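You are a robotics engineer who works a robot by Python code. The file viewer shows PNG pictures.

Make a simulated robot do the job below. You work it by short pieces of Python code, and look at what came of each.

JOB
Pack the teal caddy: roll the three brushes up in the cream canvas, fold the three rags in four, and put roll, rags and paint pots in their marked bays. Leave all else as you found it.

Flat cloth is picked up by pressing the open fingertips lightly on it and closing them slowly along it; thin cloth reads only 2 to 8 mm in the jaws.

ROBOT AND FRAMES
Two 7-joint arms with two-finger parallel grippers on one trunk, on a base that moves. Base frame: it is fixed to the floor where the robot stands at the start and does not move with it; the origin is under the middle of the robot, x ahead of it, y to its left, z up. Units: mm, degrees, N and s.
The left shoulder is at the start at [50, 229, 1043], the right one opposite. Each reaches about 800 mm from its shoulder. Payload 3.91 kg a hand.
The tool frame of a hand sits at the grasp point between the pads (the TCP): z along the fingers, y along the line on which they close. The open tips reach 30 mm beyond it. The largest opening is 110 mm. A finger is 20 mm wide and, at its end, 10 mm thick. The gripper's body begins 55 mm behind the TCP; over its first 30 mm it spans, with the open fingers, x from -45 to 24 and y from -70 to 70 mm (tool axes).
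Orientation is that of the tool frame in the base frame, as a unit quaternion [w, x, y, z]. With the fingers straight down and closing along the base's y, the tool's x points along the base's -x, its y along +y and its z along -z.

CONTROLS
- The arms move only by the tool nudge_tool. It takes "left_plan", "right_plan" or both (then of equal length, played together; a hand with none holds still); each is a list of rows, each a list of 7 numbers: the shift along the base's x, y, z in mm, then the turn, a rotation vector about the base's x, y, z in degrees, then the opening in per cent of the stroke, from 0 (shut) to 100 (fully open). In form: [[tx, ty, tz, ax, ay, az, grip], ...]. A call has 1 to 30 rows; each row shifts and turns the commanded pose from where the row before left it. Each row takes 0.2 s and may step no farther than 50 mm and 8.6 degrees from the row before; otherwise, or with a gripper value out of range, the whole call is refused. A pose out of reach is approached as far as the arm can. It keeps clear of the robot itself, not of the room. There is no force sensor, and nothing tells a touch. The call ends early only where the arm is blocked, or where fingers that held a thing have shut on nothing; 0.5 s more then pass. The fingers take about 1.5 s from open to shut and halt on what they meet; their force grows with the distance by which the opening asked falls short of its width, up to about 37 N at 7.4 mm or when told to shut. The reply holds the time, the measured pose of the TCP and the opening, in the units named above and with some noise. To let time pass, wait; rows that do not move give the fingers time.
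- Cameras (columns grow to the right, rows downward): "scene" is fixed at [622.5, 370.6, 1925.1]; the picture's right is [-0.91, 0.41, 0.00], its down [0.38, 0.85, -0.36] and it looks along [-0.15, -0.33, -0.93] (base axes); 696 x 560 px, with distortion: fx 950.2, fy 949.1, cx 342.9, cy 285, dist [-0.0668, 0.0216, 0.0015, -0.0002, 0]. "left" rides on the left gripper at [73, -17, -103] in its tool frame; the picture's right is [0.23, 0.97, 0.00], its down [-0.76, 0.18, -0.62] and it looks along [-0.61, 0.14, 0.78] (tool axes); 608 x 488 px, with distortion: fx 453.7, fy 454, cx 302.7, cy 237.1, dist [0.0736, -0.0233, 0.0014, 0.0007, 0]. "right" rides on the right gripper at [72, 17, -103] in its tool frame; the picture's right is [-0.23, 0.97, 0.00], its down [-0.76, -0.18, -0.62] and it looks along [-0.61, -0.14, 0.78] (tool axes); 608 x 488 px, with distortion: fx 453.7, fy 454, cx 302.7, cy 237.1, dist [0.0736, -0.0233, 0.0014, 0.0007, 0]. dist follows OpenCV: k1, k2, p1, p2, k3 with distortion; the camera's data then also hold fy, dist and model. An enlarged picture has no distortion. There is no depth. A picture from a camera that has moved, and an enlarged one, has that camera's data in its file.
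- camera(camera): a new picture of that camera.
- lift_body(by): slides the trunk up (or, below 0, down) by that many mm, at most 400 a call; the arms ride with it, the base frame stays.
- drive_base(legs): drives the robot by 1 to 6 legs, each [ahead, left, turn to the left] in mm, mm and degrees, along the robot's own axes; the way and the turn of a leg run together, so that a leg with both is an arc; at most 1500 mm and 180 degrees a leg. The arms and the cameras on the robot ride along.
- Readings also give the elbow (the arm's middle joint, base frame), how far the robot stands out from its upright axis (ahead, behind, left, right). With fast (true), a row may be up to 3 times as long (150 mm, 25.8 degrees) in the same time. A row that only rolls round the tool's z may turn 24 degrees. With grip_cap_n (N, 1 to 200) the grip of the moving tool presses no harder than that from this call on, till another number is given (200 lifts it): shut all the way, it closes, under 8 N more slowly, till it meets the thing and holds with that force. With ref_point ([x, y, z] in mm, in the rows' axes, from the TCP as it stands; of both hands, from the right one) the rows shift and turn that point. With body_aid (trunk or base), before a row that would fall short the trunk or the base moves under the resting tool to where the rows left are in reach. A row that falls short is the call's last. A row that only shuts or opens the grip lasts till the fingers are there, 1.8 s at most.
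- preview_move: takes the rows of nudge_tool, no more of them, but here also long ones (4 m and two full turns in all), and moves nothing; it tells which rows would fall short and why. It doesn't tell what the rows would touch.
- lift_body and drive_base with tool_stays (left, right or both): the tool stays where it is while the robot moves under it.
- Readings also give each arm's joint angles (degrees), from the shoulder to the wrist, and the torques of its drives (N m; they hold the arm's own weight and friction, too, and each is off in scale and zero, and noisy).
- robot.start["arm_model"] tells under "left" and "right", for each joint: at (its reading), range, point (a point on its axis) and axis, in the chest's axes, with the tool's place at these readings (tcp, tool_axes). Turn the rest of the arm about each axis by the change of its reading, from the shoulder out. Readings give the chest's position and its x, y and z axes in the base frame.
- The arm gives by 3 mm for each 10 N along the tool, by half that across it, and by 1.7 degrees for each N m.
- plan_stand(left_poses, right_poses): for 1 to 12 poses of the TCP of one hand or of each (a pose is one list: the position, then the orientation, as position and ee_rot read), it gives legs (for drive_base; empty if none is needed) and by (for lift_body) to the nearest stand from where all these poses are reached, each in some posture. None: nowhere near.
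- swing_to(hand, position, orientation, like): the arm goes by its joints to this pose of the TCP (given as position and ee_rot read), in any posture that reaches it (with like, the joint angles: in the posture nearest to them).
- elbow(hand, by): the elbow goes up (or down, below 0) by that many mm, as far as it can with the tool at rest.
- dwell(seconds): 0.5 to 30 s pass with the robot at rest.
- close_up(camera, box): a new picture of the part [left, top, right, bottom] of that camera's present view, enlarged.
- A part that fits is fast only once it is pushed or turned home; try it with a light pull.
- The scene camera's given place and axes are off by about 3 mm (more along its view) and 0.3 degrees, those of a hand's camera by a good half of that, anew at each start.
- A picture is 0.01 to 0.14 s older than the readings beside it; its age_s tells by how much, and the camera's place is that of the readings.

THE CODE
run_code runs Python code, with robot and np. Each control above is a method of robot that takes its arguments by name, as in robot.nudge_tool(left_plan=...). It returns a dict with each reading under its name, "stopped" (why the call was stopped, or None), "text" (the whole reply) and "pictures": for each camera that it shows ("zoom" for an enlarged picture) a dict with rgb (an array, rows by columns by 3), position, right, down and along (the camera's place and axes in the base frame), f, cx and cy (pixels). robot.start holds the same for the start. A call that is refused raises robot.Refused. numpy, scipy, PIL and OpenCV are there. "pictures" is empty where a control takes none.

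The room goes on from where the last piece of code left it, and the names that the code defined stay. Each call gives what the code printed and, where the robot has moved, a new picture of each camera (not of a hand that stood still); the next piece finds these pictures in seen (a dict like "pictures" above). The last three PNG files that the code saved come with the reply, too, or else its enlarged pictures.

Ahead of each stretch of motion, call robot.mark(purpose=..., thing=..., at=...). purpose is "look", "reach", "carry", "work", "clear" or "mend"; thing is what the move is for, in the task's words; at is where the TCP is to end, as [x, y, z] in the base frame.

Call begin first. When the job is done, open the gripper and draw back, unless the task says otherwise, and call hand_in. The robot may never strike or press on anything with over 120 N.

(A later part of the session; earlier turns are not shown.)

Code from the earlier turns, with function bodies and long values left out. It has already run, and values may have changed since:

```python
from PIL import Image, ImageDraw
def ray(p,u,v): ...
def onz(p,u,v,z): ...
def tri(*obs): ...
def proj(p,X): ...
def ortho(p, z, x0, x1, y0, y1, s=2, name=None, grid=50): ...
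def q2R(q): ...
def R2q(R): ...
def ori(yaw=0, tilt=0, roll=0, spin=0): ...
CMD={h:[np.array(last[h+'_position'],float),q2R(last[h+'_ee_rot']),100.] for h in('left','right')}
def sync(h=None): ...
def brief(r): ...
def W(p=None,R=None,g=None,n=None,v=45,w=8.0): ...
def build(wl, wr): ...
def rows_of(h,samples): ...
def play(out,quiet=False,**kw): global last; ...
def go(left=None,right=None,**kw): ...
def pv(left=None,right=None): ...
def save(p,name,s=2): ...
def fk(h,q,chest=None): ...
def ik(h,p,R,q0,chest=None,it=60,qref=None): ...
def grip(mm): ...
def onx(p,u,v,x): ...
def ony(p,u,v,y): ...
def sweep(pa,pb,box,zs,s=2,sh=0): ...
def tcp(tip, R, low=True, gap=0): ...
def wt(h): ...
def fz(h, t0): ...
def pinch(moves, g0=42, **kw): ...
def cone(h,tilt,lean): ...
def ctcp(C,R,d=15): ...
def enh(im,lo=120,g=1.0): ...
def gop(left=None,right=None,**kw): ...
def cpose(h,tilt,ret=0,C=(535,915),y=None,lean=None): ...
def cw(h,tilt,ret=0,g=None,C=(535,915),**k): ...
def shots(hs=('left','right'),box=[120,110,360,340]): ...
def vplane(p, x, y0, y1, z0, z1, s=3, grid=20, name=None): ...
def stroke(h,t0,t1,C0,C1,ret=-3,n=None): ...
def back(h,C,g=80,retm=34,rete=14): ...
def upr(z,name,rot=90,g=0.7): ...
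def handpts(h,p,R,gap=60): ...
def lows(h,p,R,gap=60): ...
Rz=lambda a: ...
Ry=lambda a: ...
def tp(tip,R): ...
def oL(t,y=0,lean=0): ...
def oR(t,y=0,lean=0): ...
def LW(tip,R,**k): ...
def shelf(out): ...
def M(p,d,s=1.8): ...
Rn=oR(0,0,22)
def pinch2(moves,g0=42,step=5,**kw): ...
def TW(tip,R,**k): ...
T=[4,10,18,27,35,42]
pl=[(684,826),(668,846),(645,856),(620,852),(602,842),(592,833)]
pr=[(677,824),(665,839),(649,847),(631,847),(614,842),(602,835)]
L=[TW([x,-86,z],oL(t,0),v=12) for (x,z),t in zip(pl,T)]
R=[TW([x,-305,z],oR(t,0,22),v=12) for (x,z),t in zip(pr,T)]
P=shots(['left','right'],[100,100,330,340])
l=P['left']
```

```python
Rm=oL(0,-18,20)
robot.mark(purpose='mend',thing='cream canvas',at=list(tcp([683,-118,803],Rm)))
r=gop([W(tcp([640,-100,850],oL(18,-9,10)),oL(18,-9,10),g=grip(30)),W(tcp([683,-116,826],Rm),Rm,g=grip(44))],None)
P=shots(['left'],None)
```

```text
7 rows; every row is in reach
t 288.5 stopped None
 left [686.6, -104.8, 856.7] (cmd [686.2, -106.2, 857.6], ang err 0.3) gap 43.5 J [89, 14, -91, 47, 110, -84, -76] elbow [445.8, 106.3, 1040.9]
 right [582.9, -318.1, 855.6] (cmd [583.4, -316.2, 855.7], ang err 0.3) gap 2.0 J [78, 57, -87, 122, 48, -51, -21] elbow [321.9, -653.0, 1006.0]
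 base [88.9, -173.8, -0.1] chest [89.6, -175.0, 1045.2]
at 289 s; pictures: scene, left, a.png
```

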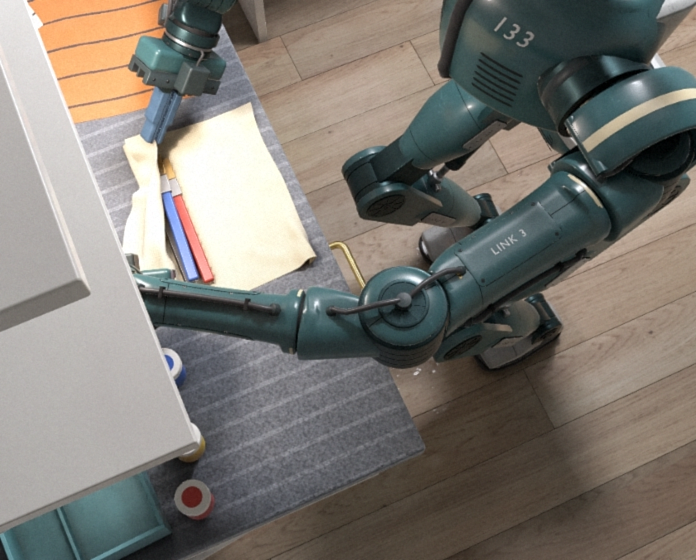

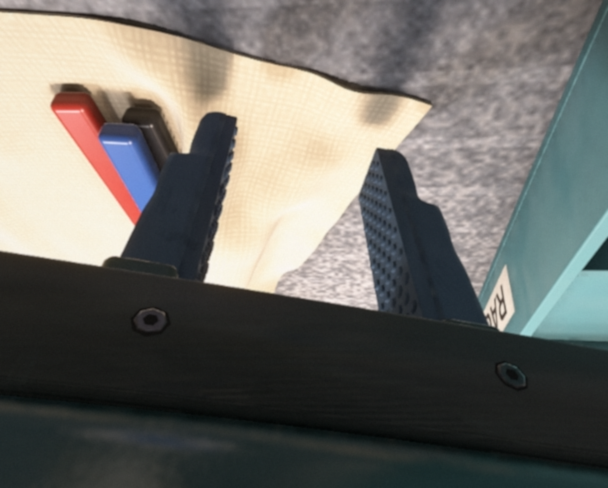

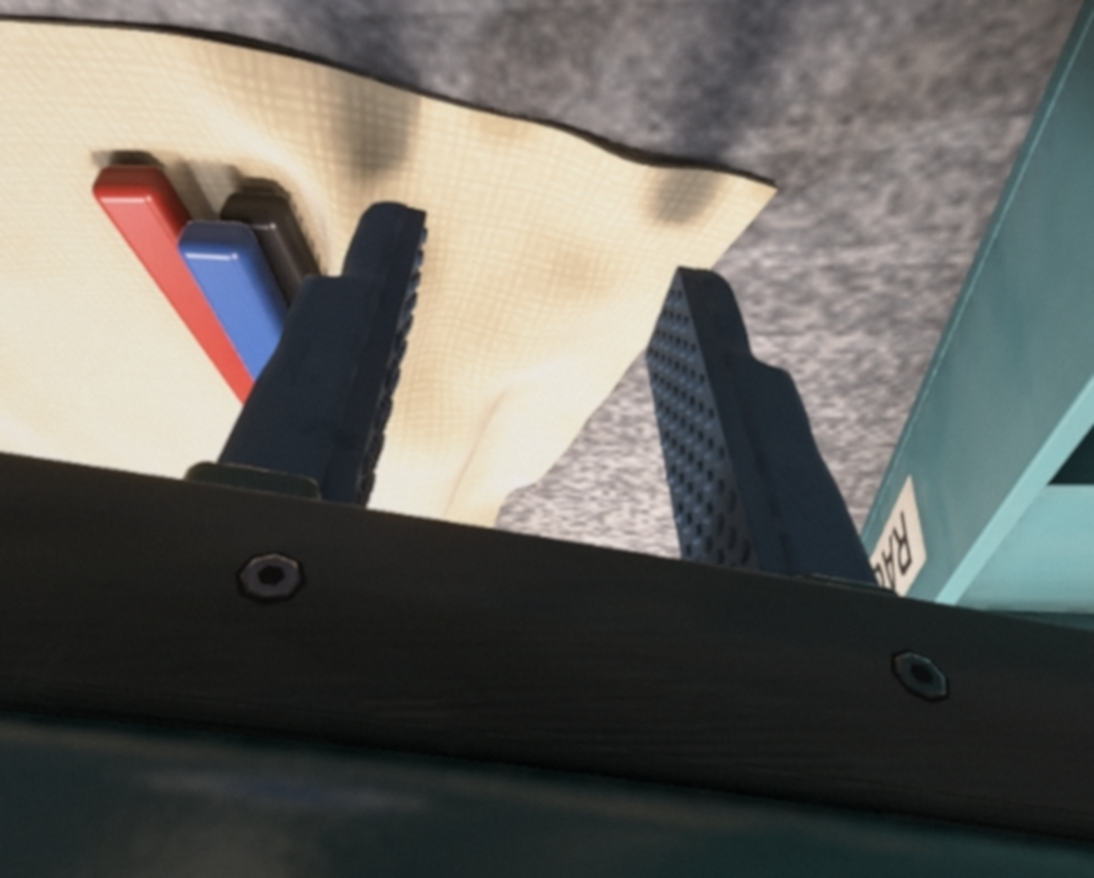

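```python
l=P['left'];M(l,dict(corner=(777,189,804),side=(640,165,804),side2=(420,94,804),edge=(648,350,803),red=(128,182,813),blk=(262,205,813)))
def tips(h,p=None,R=None,gap=None):
    p=CMD[h][0] if p is None else p;R=CMD[h][1] if R is None else R;gap=CMD[h][2]*1.1 if gap is None else gap
    return np.array([p+R.apply([x,y*gap/2,30]) for y in(-1,1) for x in(-10,10)]).round()
print(tips('left'))
```

```text
corner [ 726.2 -114.4  804. ]
side [ 700.4 -107.6  804. ]
side2 [661.9 -90.7 804. ]
edge [ 702.3 -165.8  803. ]
red [ 604.6 -101.2  813. ]
blk [ 628.2 -107.2  813. ]
[[ 659. -118.  833.]
 [ 665. -100.  826.]
 [ 701. -132.  833.]
 [ 707. -114.  826.]]
at 289 s; pictures: none, as the robot has not moved
```

```python
r=go([W(tcp([686,-121,808],Rm),n=2),W(tcp([686,-121,800.6],Rm),n=2)],None)
r=pinch2({'left':[-8,3,0]},g0=44)
P=shots(['left'],None)
```

```text
t 290.1 stopped None
 left [690.8, -109.7, 835.7] (cmd [689.2, -111.2, 832.2], ang err 0.2) gap 43.5 J [87, 12, -91, 44, 109, -82, -78] elbow [447.0, 96.1, 1028.8]
 right [582.5, -318.4, 855.9] (cmd [583.4, -316.2, 855.7], ang err 0.3) gap 2.0 J [78, 57, -87, 122, 48, -51, -21] elbow [321.9, -653.0, 1006.0]
 base [88.9, -173.8, -0.1] chest [89.1, -175.3, 1045.4]
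t 292.5 stopped None
 left [683.6, -108.0, 835.6] (cmd [681.2, -108.2, 832.2], ang err 0.4) gap 3.4 J [87, 14, -90, 48, 108, -81, -76] elbow [445.0, 108.1, 1028.8]
 right [582.8, -318.5, 855.6] (cmd [583.4, -316.2, 855.7], ang err 0.3) gap 2.0 J [78, 57, -87, 122, 48, -51, -21] elbow [321.9, -653.0, 1006.0]
 base [89.0, -173.9, -0.1] chest [89.6, -175.3, 1045.2]
at 292 s; pictures: scene, left, a.png
```

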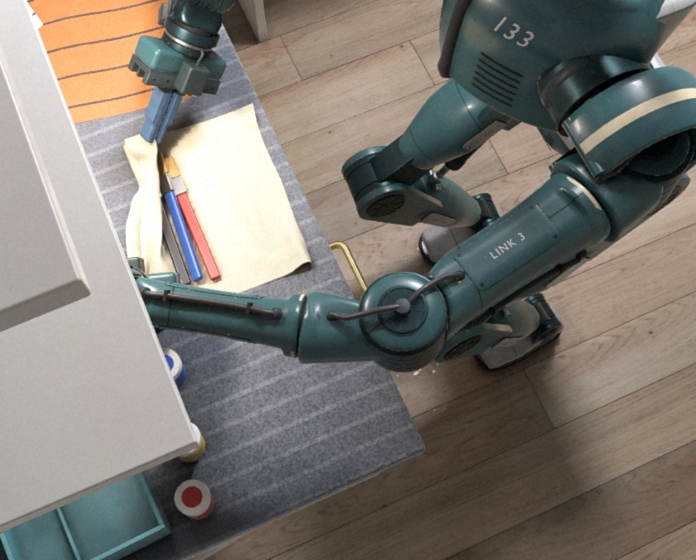

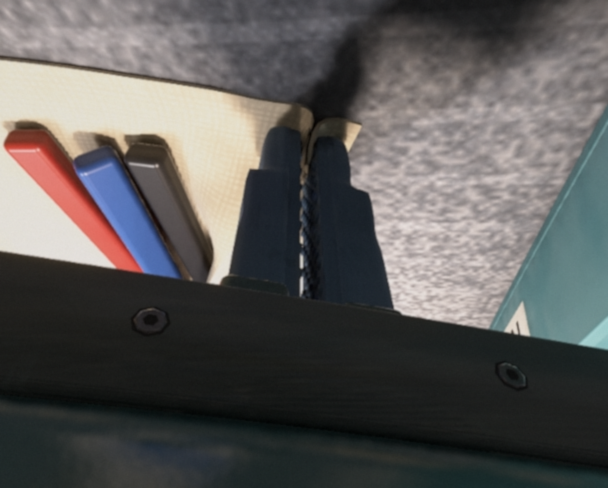

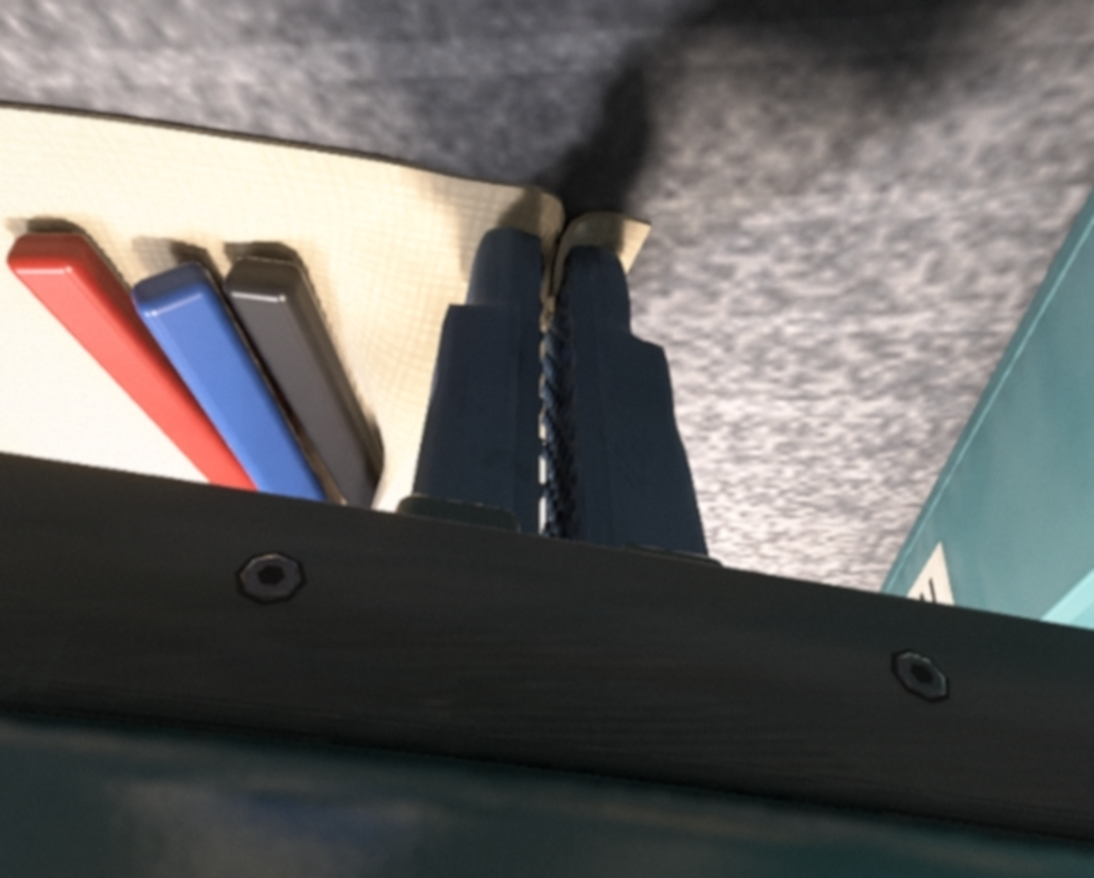

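```python
robot.mark(purpose='work',thing='cream canvas',at=[565,-200,850])
T=[(4,-14),(12,-9),(20,-4),(30,0),(38,0),(44,0)]
pl=[(676,-110,826),(660,-102,843),(638,-98,850),(614,-97,847),(596,-97,838),(582,-97,829)]
L=[TW(p,oL(t,y,20),v=13) for p,(t,y) in zip(pl,T)]
R=[None,None,None,TW([598,-305,836],oR(42,0,22)),TW([590,-305,833],oR(43,0,22)),TW([583,-305,828],oR(44,0,22))]
r=gop(L,R)
P=shots(['left','right'],[100,100,330,340])
```

```text
15 rows; every row is in reach
t 295.9 stopped None
 left [563.3, -85.9, 848.1] (cmd [562.4, -86.7, 849.3], ang err 0.2) gap 3.4 J [89, 46, -103, 125, 35, -55, 1] elbow [368.0, 264.0, 1037.0]
 right [563.3, -317.8, 847.5] (cmd [563.7, -316.2, 848.0], ang err 0.2) gap 2.0 J [74, 59, -88, 126, 41, -51, -16] elbow [311.1, -659.1, 998.9]
 base [88.9, -173.8, -0.1] chest [89.7, -175.1, 1046.7]
at 296 s; pictures: scene, right, left, a.png, b.png, c.png
```

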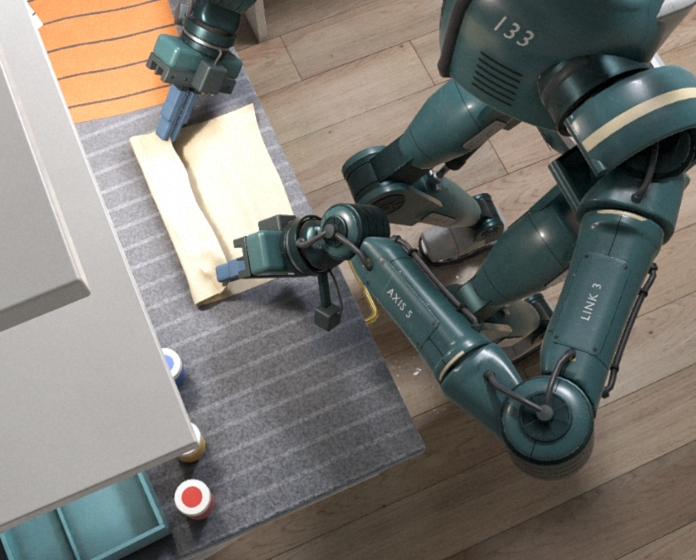

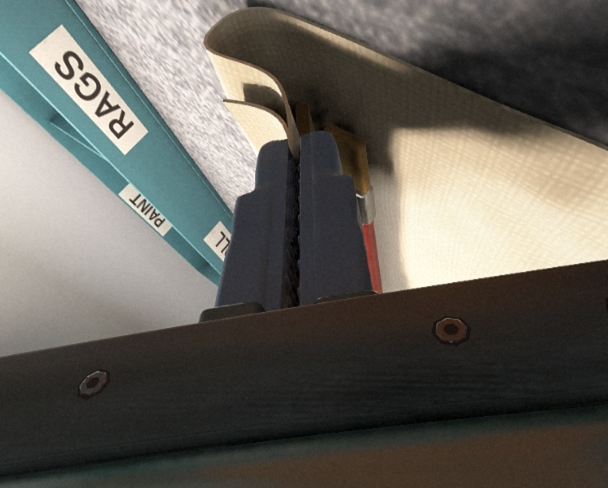

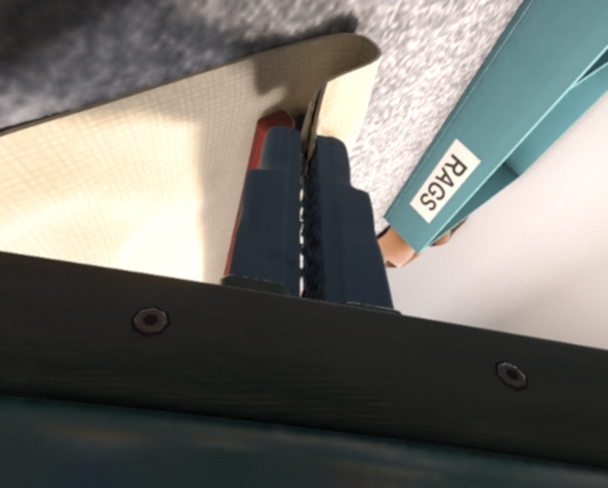

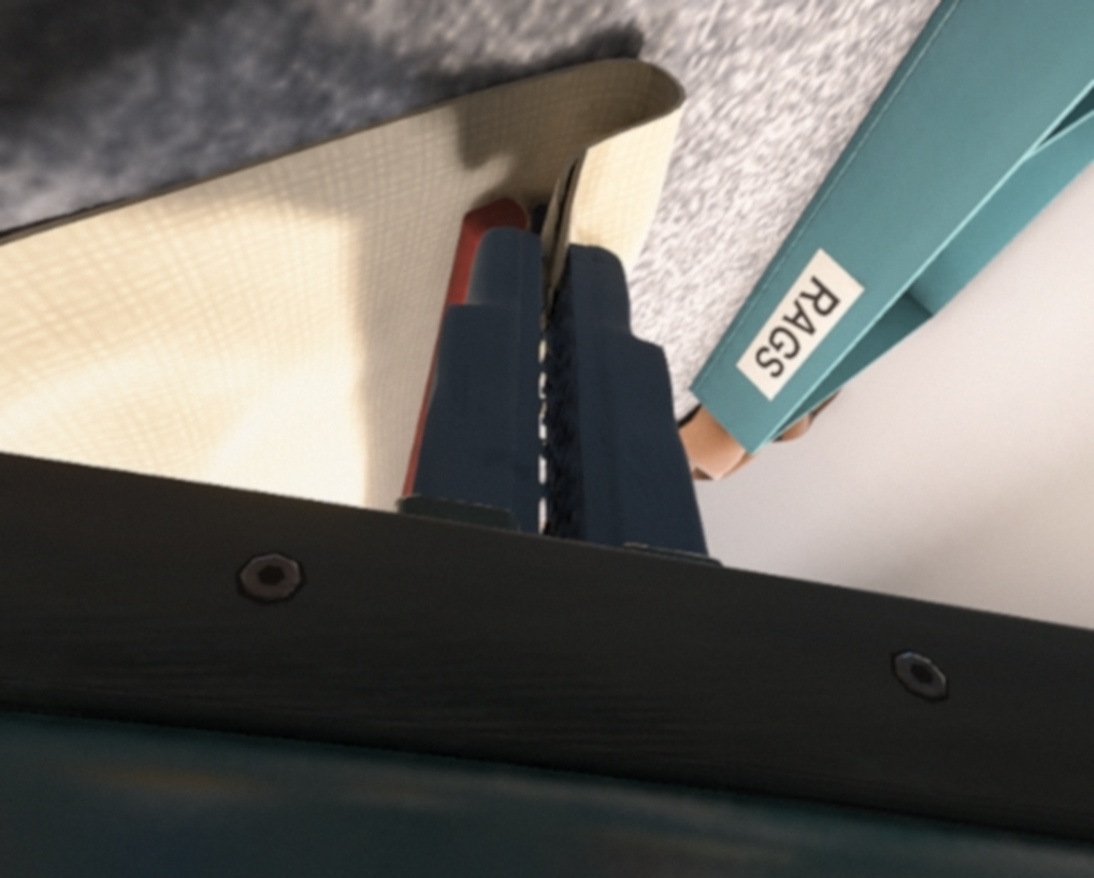

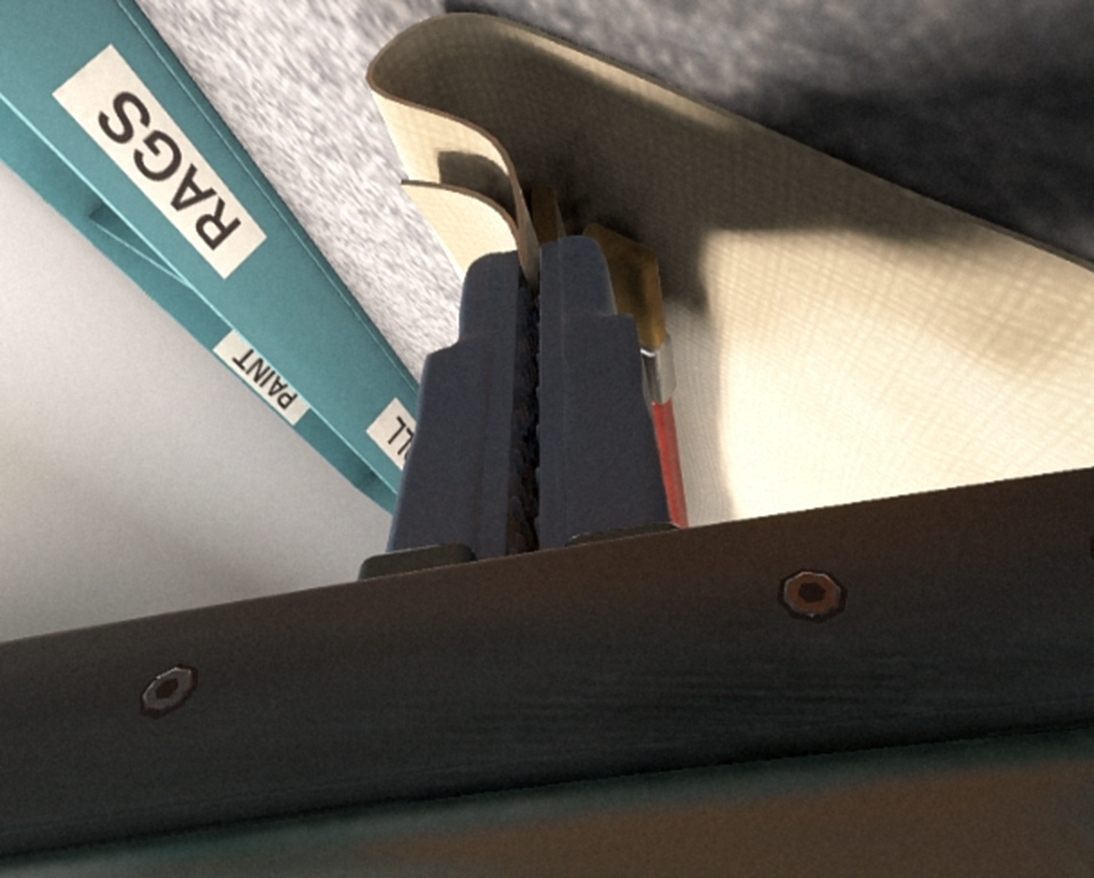

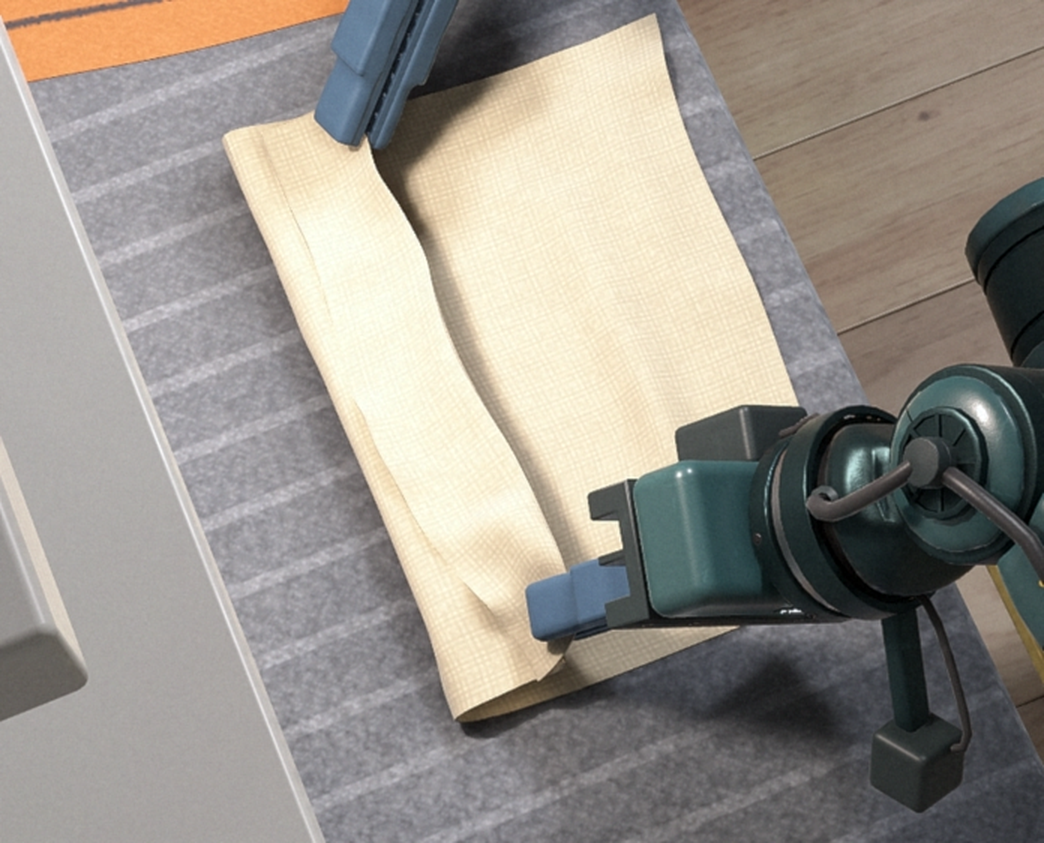

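```python
robot.mark(purpose='work',thing='cream canvas',at=[530,-200,850])
L=[TW([592,-95,828],oL(24,0,20),v=10),TW([596,-95,826],oL(6,0,20),g=grip(8),v=10),TW([595,-95,825],oL(2,0,20),g=grip(26),n=3),TW([570,-95,822],oL(0,0,20),v=10),TW([535,-95,818],oL(0,0,20),v=12)]
R=[TW([592,-308,828],oR(24,0,22),v=10),TW([596,-308,826],oR(6,0,22),g=grip(8),v=10),TW([595,-308,825],oR(2,0,22),g=grip(26),n=3),TW([570,-308,821],oR(0,0,22),v=10),TW([535,-308,816],oR(0,0,22),v=12)]
L[1]['g']=0;R[1]['g']=0
L+=[TW([495,-92,836],oL(0,0,20),g=grip(44),n=3)]
R+=[TW([488,-312,836],oR(0,0,22),g=grip(44),n=3)]
r=gop(L,R)
P=shots(['left','right'],[100,100,330,340])
```

```text
18 rows; every row is in reach
t 300.5 stopped None
 left [496.1, -79.8, 863.7] (cmd [495.0, -81.7, 864.2], ang err 0.4) gap 44.2 J [99, 45, -101, 115, 101, -65, -22] elbow [372.0, 258.0, 1075.1]
 right [487.3, -325.1, 863.0] (cmd [488.0, -323.2, 863.8], ang err 0.5) gap 43.5 J [86, 56, -85, 118, 99, -73, -29] elbow [328.0, -651.1, 1028.9]
 base [88.9, -173.8, -0.1] chest [89.7, -175.2, 1042.2]
at 300 s; pictures: scene, right, left, a.png, b.png, c.png
```

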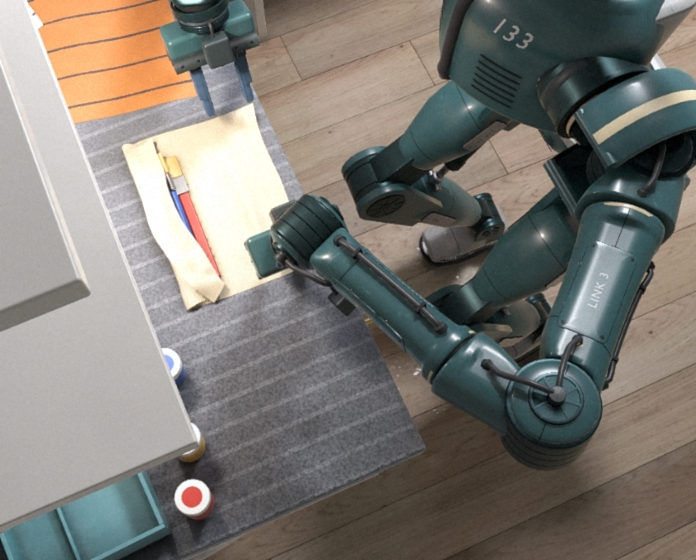

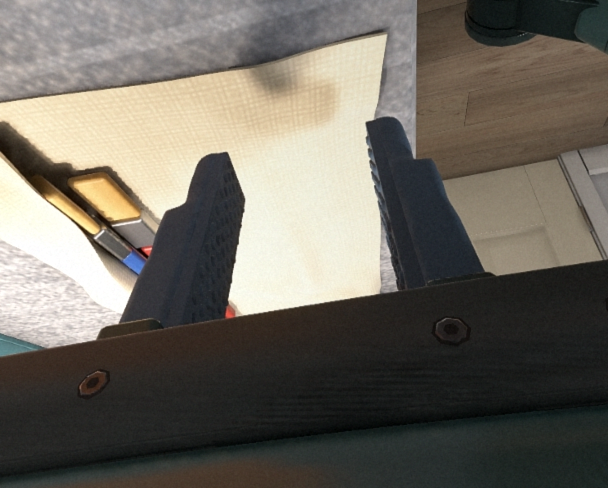

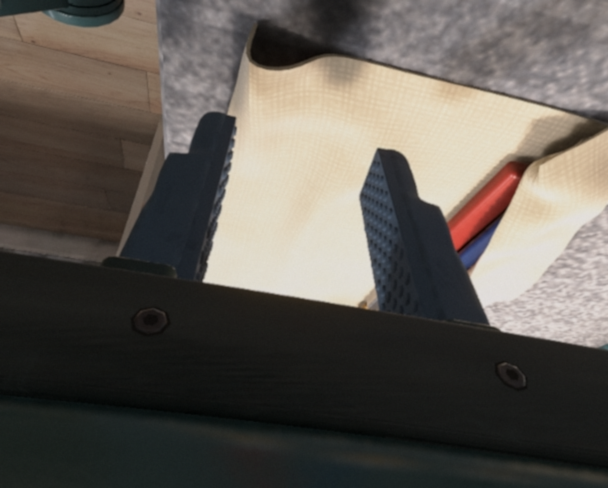

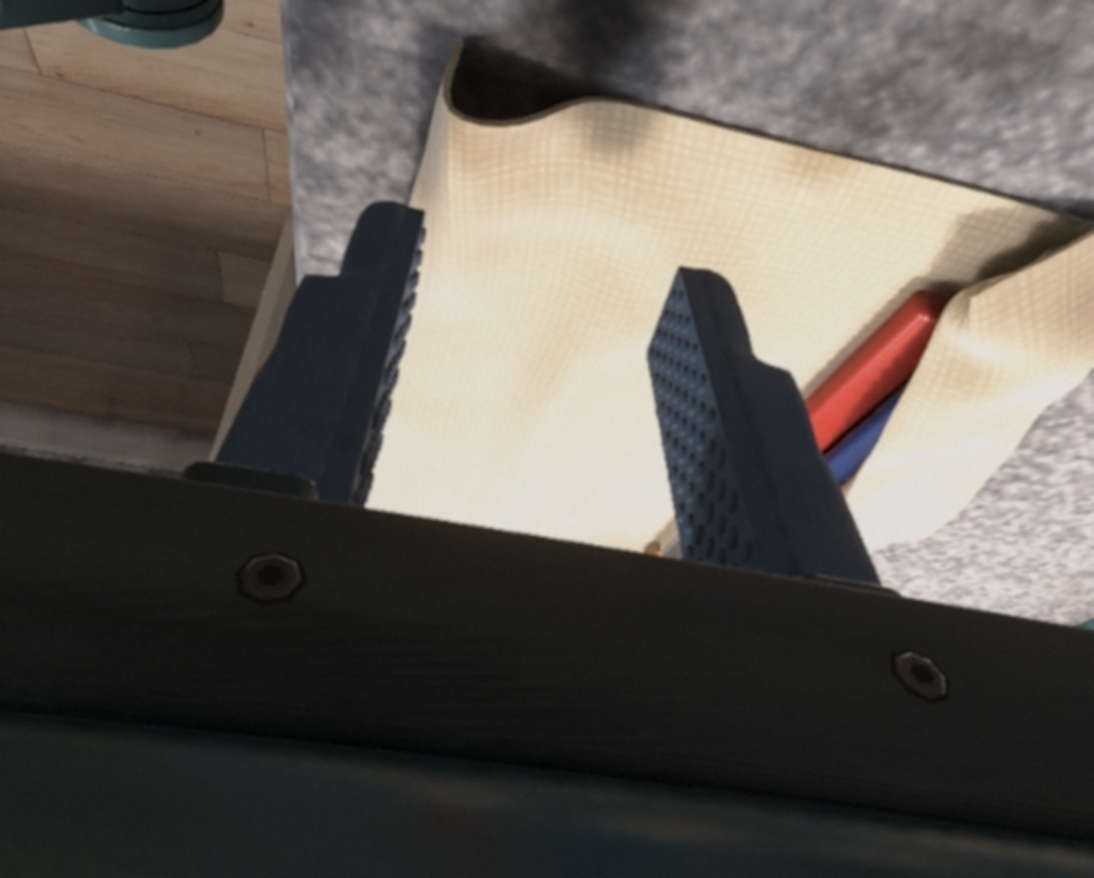

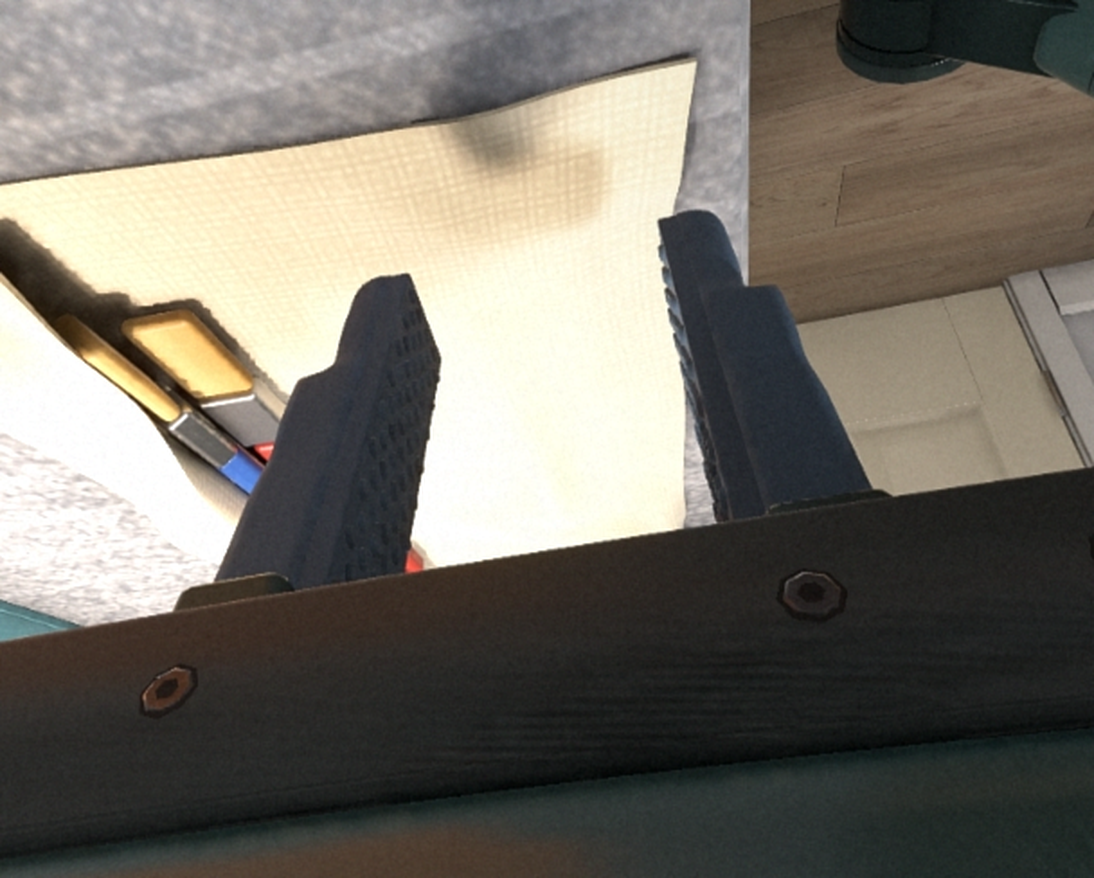

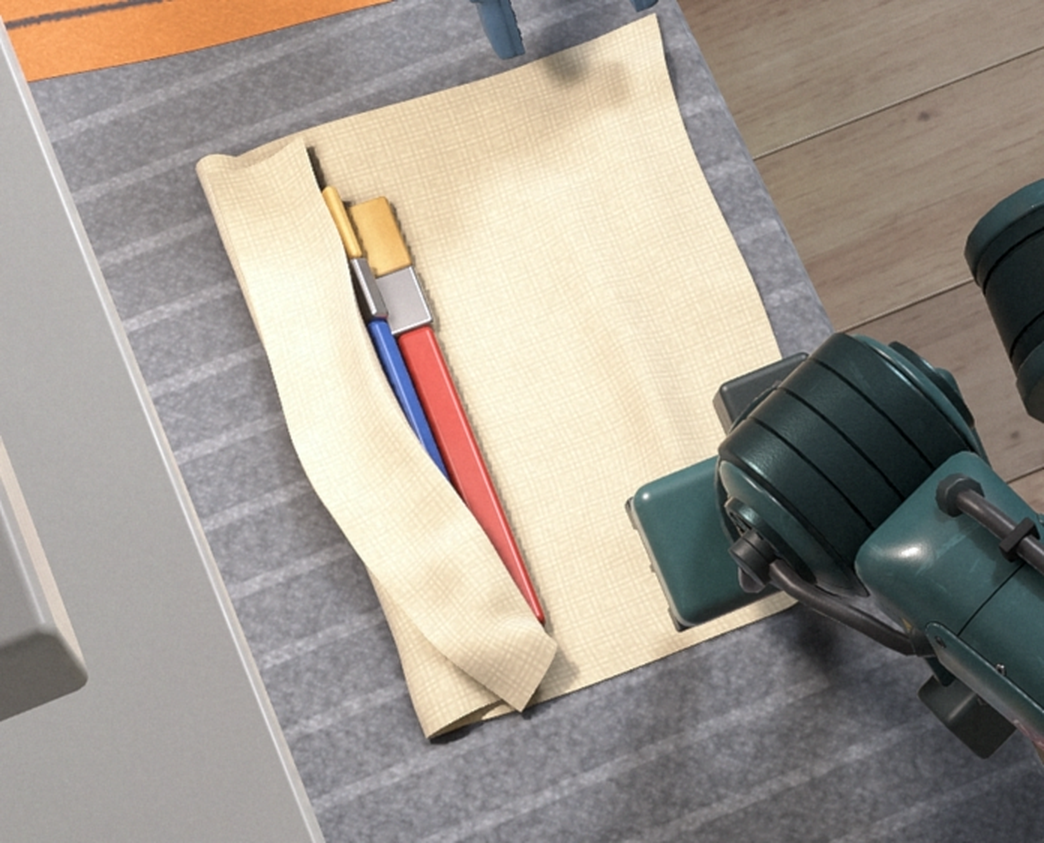

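```python
a=robot.close_up(camera='left',box=[428,90,608,330])['pictures']['zoom'];upr(a,'a.png',0,1.6)
b=robot.close_up(camera='right',box=[0,90,200,340])['pictures']['zoom'];upr(b,'b.png',0,2.0)
z=robot.close_up(camera='scene',box=[105,125,255,320])['pictures']['zoom']
I=ortho(z,815,530,690,-350,-40,3.6,None);x=(np.clip((np.array(I)/255.)**2.0,0,1)*255).astype('u1');Image.fromarray(x).save('c.png')
```

```text
at 300 s; pictures: a.png, b.png, c.png
```

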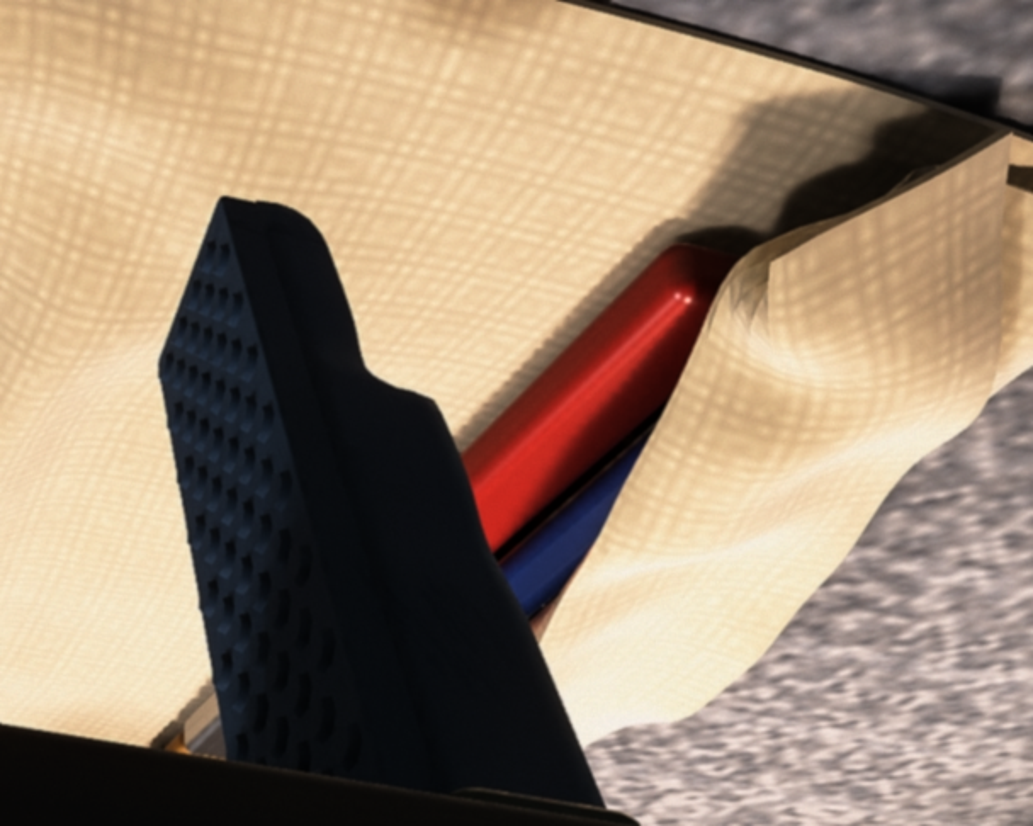

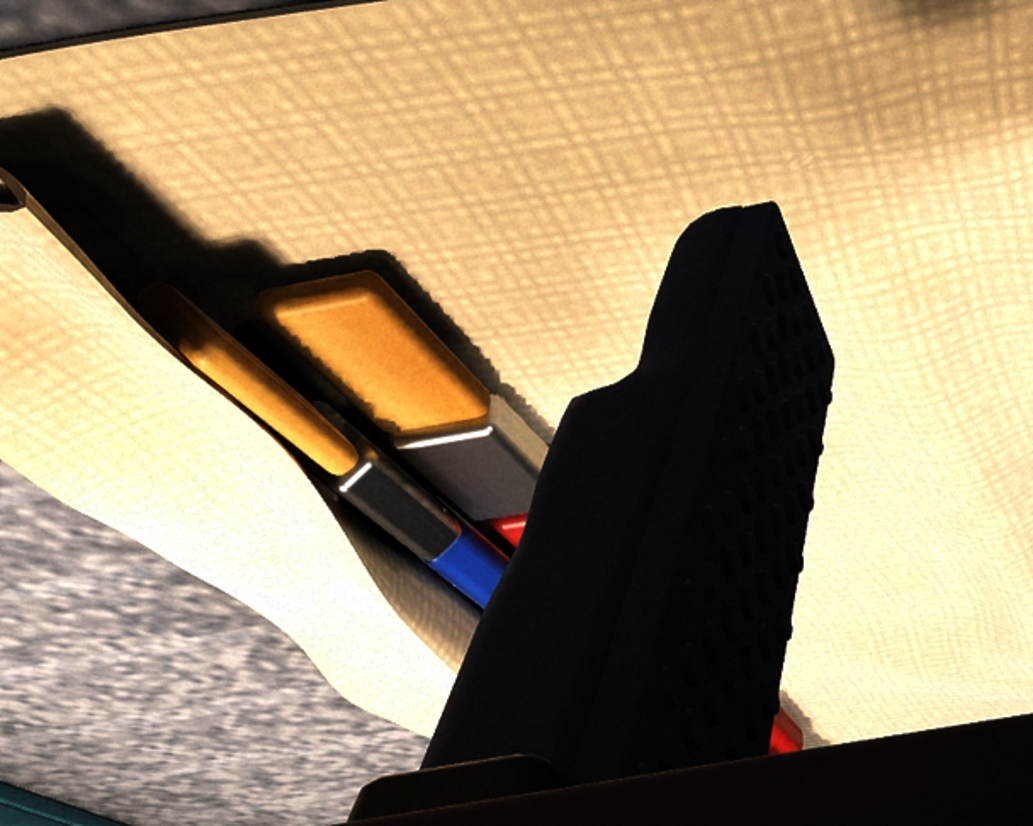

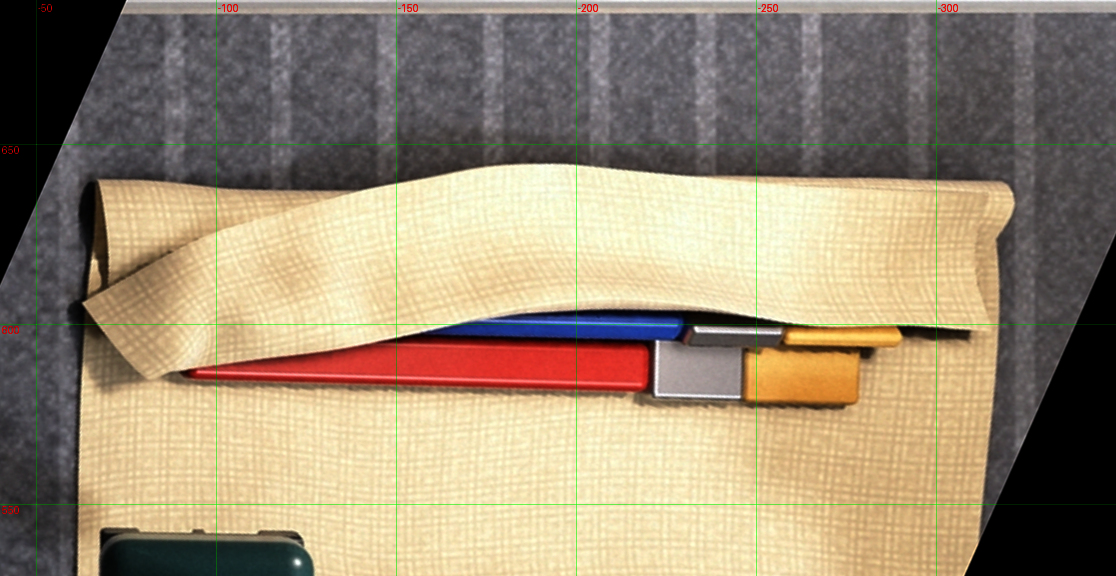

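```python
print('left silhouette')
for u,v in((985,405),(910,470),(860,550),(795,612),(755,665),(680,720),(600,740)):
    print((u,v),[onx(a,u/1.7,v/1.7,x).round().tolist() for x in(625,635,642)])
print('left crest')
for u,v in((735,265),(690,360),(650,440),(600,540),(545,630)):
    print((u,v),[onx(a,u/1.7,v/1.7,x).round().tolist() for x in(585,592,600)])
print('right silhouette')
for u,v in((0,462),(70,507),(150,550),(240,597),(295,640),(335,690),(420,735)):
    print((u,v),[onx(b,u/1.7,v/1.7,x).round().tolist() for x in(640,647)])
print('right crest')
for u,v in((20,180),(140,320),(260,420),(330,510),(375,590),(455,670)):
    print((u,v),[onx(b,u/1.7,v/1.7,x).round().tolist() for x in(601,606)])
```

```text
left silhouette
(985, 405) [[625.0, -104.0, 816.0], [635.0, -113.0, 808.0], [642.0, -119.0, 802.0]]
(910, 470) [[625.0, -117.0, 817.0], [635.0, -127.0, 809.0], [642.0, -133.0, 803.0]]
(860, 550) [[625.0, -128.0, 823.0], [635.0, -138.0, 815.0], [642.0, -146.0, 810.0]]
(795, 612) [[625.0, -142.0, 825.0], [635.0, -153.0, 818.0], [642.0, -161.0, 812.0]]
(755, 665) [[625.0, -152.0, 829.0], [635.0, -163.0, 821.0], [642.0, -172.0, 816.0]]
(680, 720) [[625.0, -170.0, 830.0], [635.0, -183.0, 822.0], [642.0, -192.0, 817.0]]
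(600, 740) [[625.0, -190.0, 824.0], [635.0, -205.0, 817.0], [642.0, -215.0, 812.0]]
left crest
(735, 265) [[585.0, -94.0, 813.0], [592.0, -101.0, 805.0], [600.0, -110.0, 795.0]]
(690, 360) [[585.0, -104.0, 819.0], [592.0, -112.0, 811.0], [600.0, -122.0, 802.0]]
(650, 440) [[585.0, -113.0, 824.0], [592.0, -122.0, 816.0], [600.0, -132.0, 808.0]]
(600, 540) [[585.0, -126.0, 831.0], [592.0, -136.0, 824.0], [600.0, -147.0, 816.0]]
(545, 630) [[585.0, -140.0, 836.0], [592.0, -151.0, 830.0], [600.0, -163.0, 822.0]]
right silhouette
(0, 462) [[640.0, -281.0, 812.0], [647.0, -275.0, 807.0]]
(70, 507) [[640.0, -268.0, 812.0], [647.0, -261.0, 808.0]]
(150, 550) [[640.0, -251.0, 811.0], [647.0, -244.0, 807.0]]
(240, 597) [[640.0, -230.0, 810.0], [647.0, -222.0, 805.0]]
(295, 640) [[640.0, -215.0, 811.0], [647.0, -206.0, 807.0]]
(335, 690) [[640.0, -202.0, 816.0], [647.0, -192.0, 811.0]]
(420, 735) [[640.0, -174.0, 815.0], [647.0, -163.0, 810.0]]
right crest
(20, 180) [[601.0, -323.0, 806.0], [606.0, -319.0, 802.0]]
(140, 320) [[601.0, -302.0, 812.0], [606.0, -297.0, 807.0]]
(260, 420) [[601.0, -279.0, 812.0], [606.0, -273.0, 808.0]]
(330, 510) [[601.0, -261.0, 817.0], [606.0, -255.0, 813.0]]
(375, 590) [[601.0, -248.0, 824.0], [606.0, -242.0, 820.0]]
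(455, 670) [[601.0, -225.0, 828.0], [606.0, -217.0, 824.0]]
at 300 s; pictures: none, as the robot has not moved
```

```python
robot.mark(purpose='mend',thing='cream canvas',at=[710,-210,832])
path=[(-2,26),(0,14),(6,9),(18,6.5),(30,4.5),(37,-0.5)]
L=[W([560,-120,880],oL(0,0,6),g=grip(14))]+[W([629+d,-158,832.5+h],oL(0,0,0),g=0,v=(30 if i==0 else 7)) for i,(d,h) in enumerate(path)]
R=[W([560,-295,880],oR(0,0,6),g=grip(14))]+[W([635+d,-276,828.5+h],oR(0,0,0),g=0,v=(30 if i==0 else 7)) for i,(d,h) in enumerate(path)]
r=gop(L,R)
P=shots(['left','right'],[100,100,330,340])
```

```text
15 rows; every row is in reach
t 303.8 stopped None
 left [666.0, -157.0, 834.3] (cmd [666.0, -158.0, 832.0], ang err 0.1) gap 0.0 J [94, 3, -103, 51, 101, -83, -43] elbow [449.9, 47.8, 1058.9]
 right [670.6, -278.3, 829.4] (cmd [672.0, -276.0, 828.0], ang err 0.2) gap 0.0 J [89, 16, -93, 60, 91, -86, -46] elbow [442.0, -472.0, 1036.9]
 base [88.9, -173.8, -0.1] chest [88.6, -175.1, 1043.8]
at 304 s; pictures: scene, right, left, a.png, b.png, c.png
```

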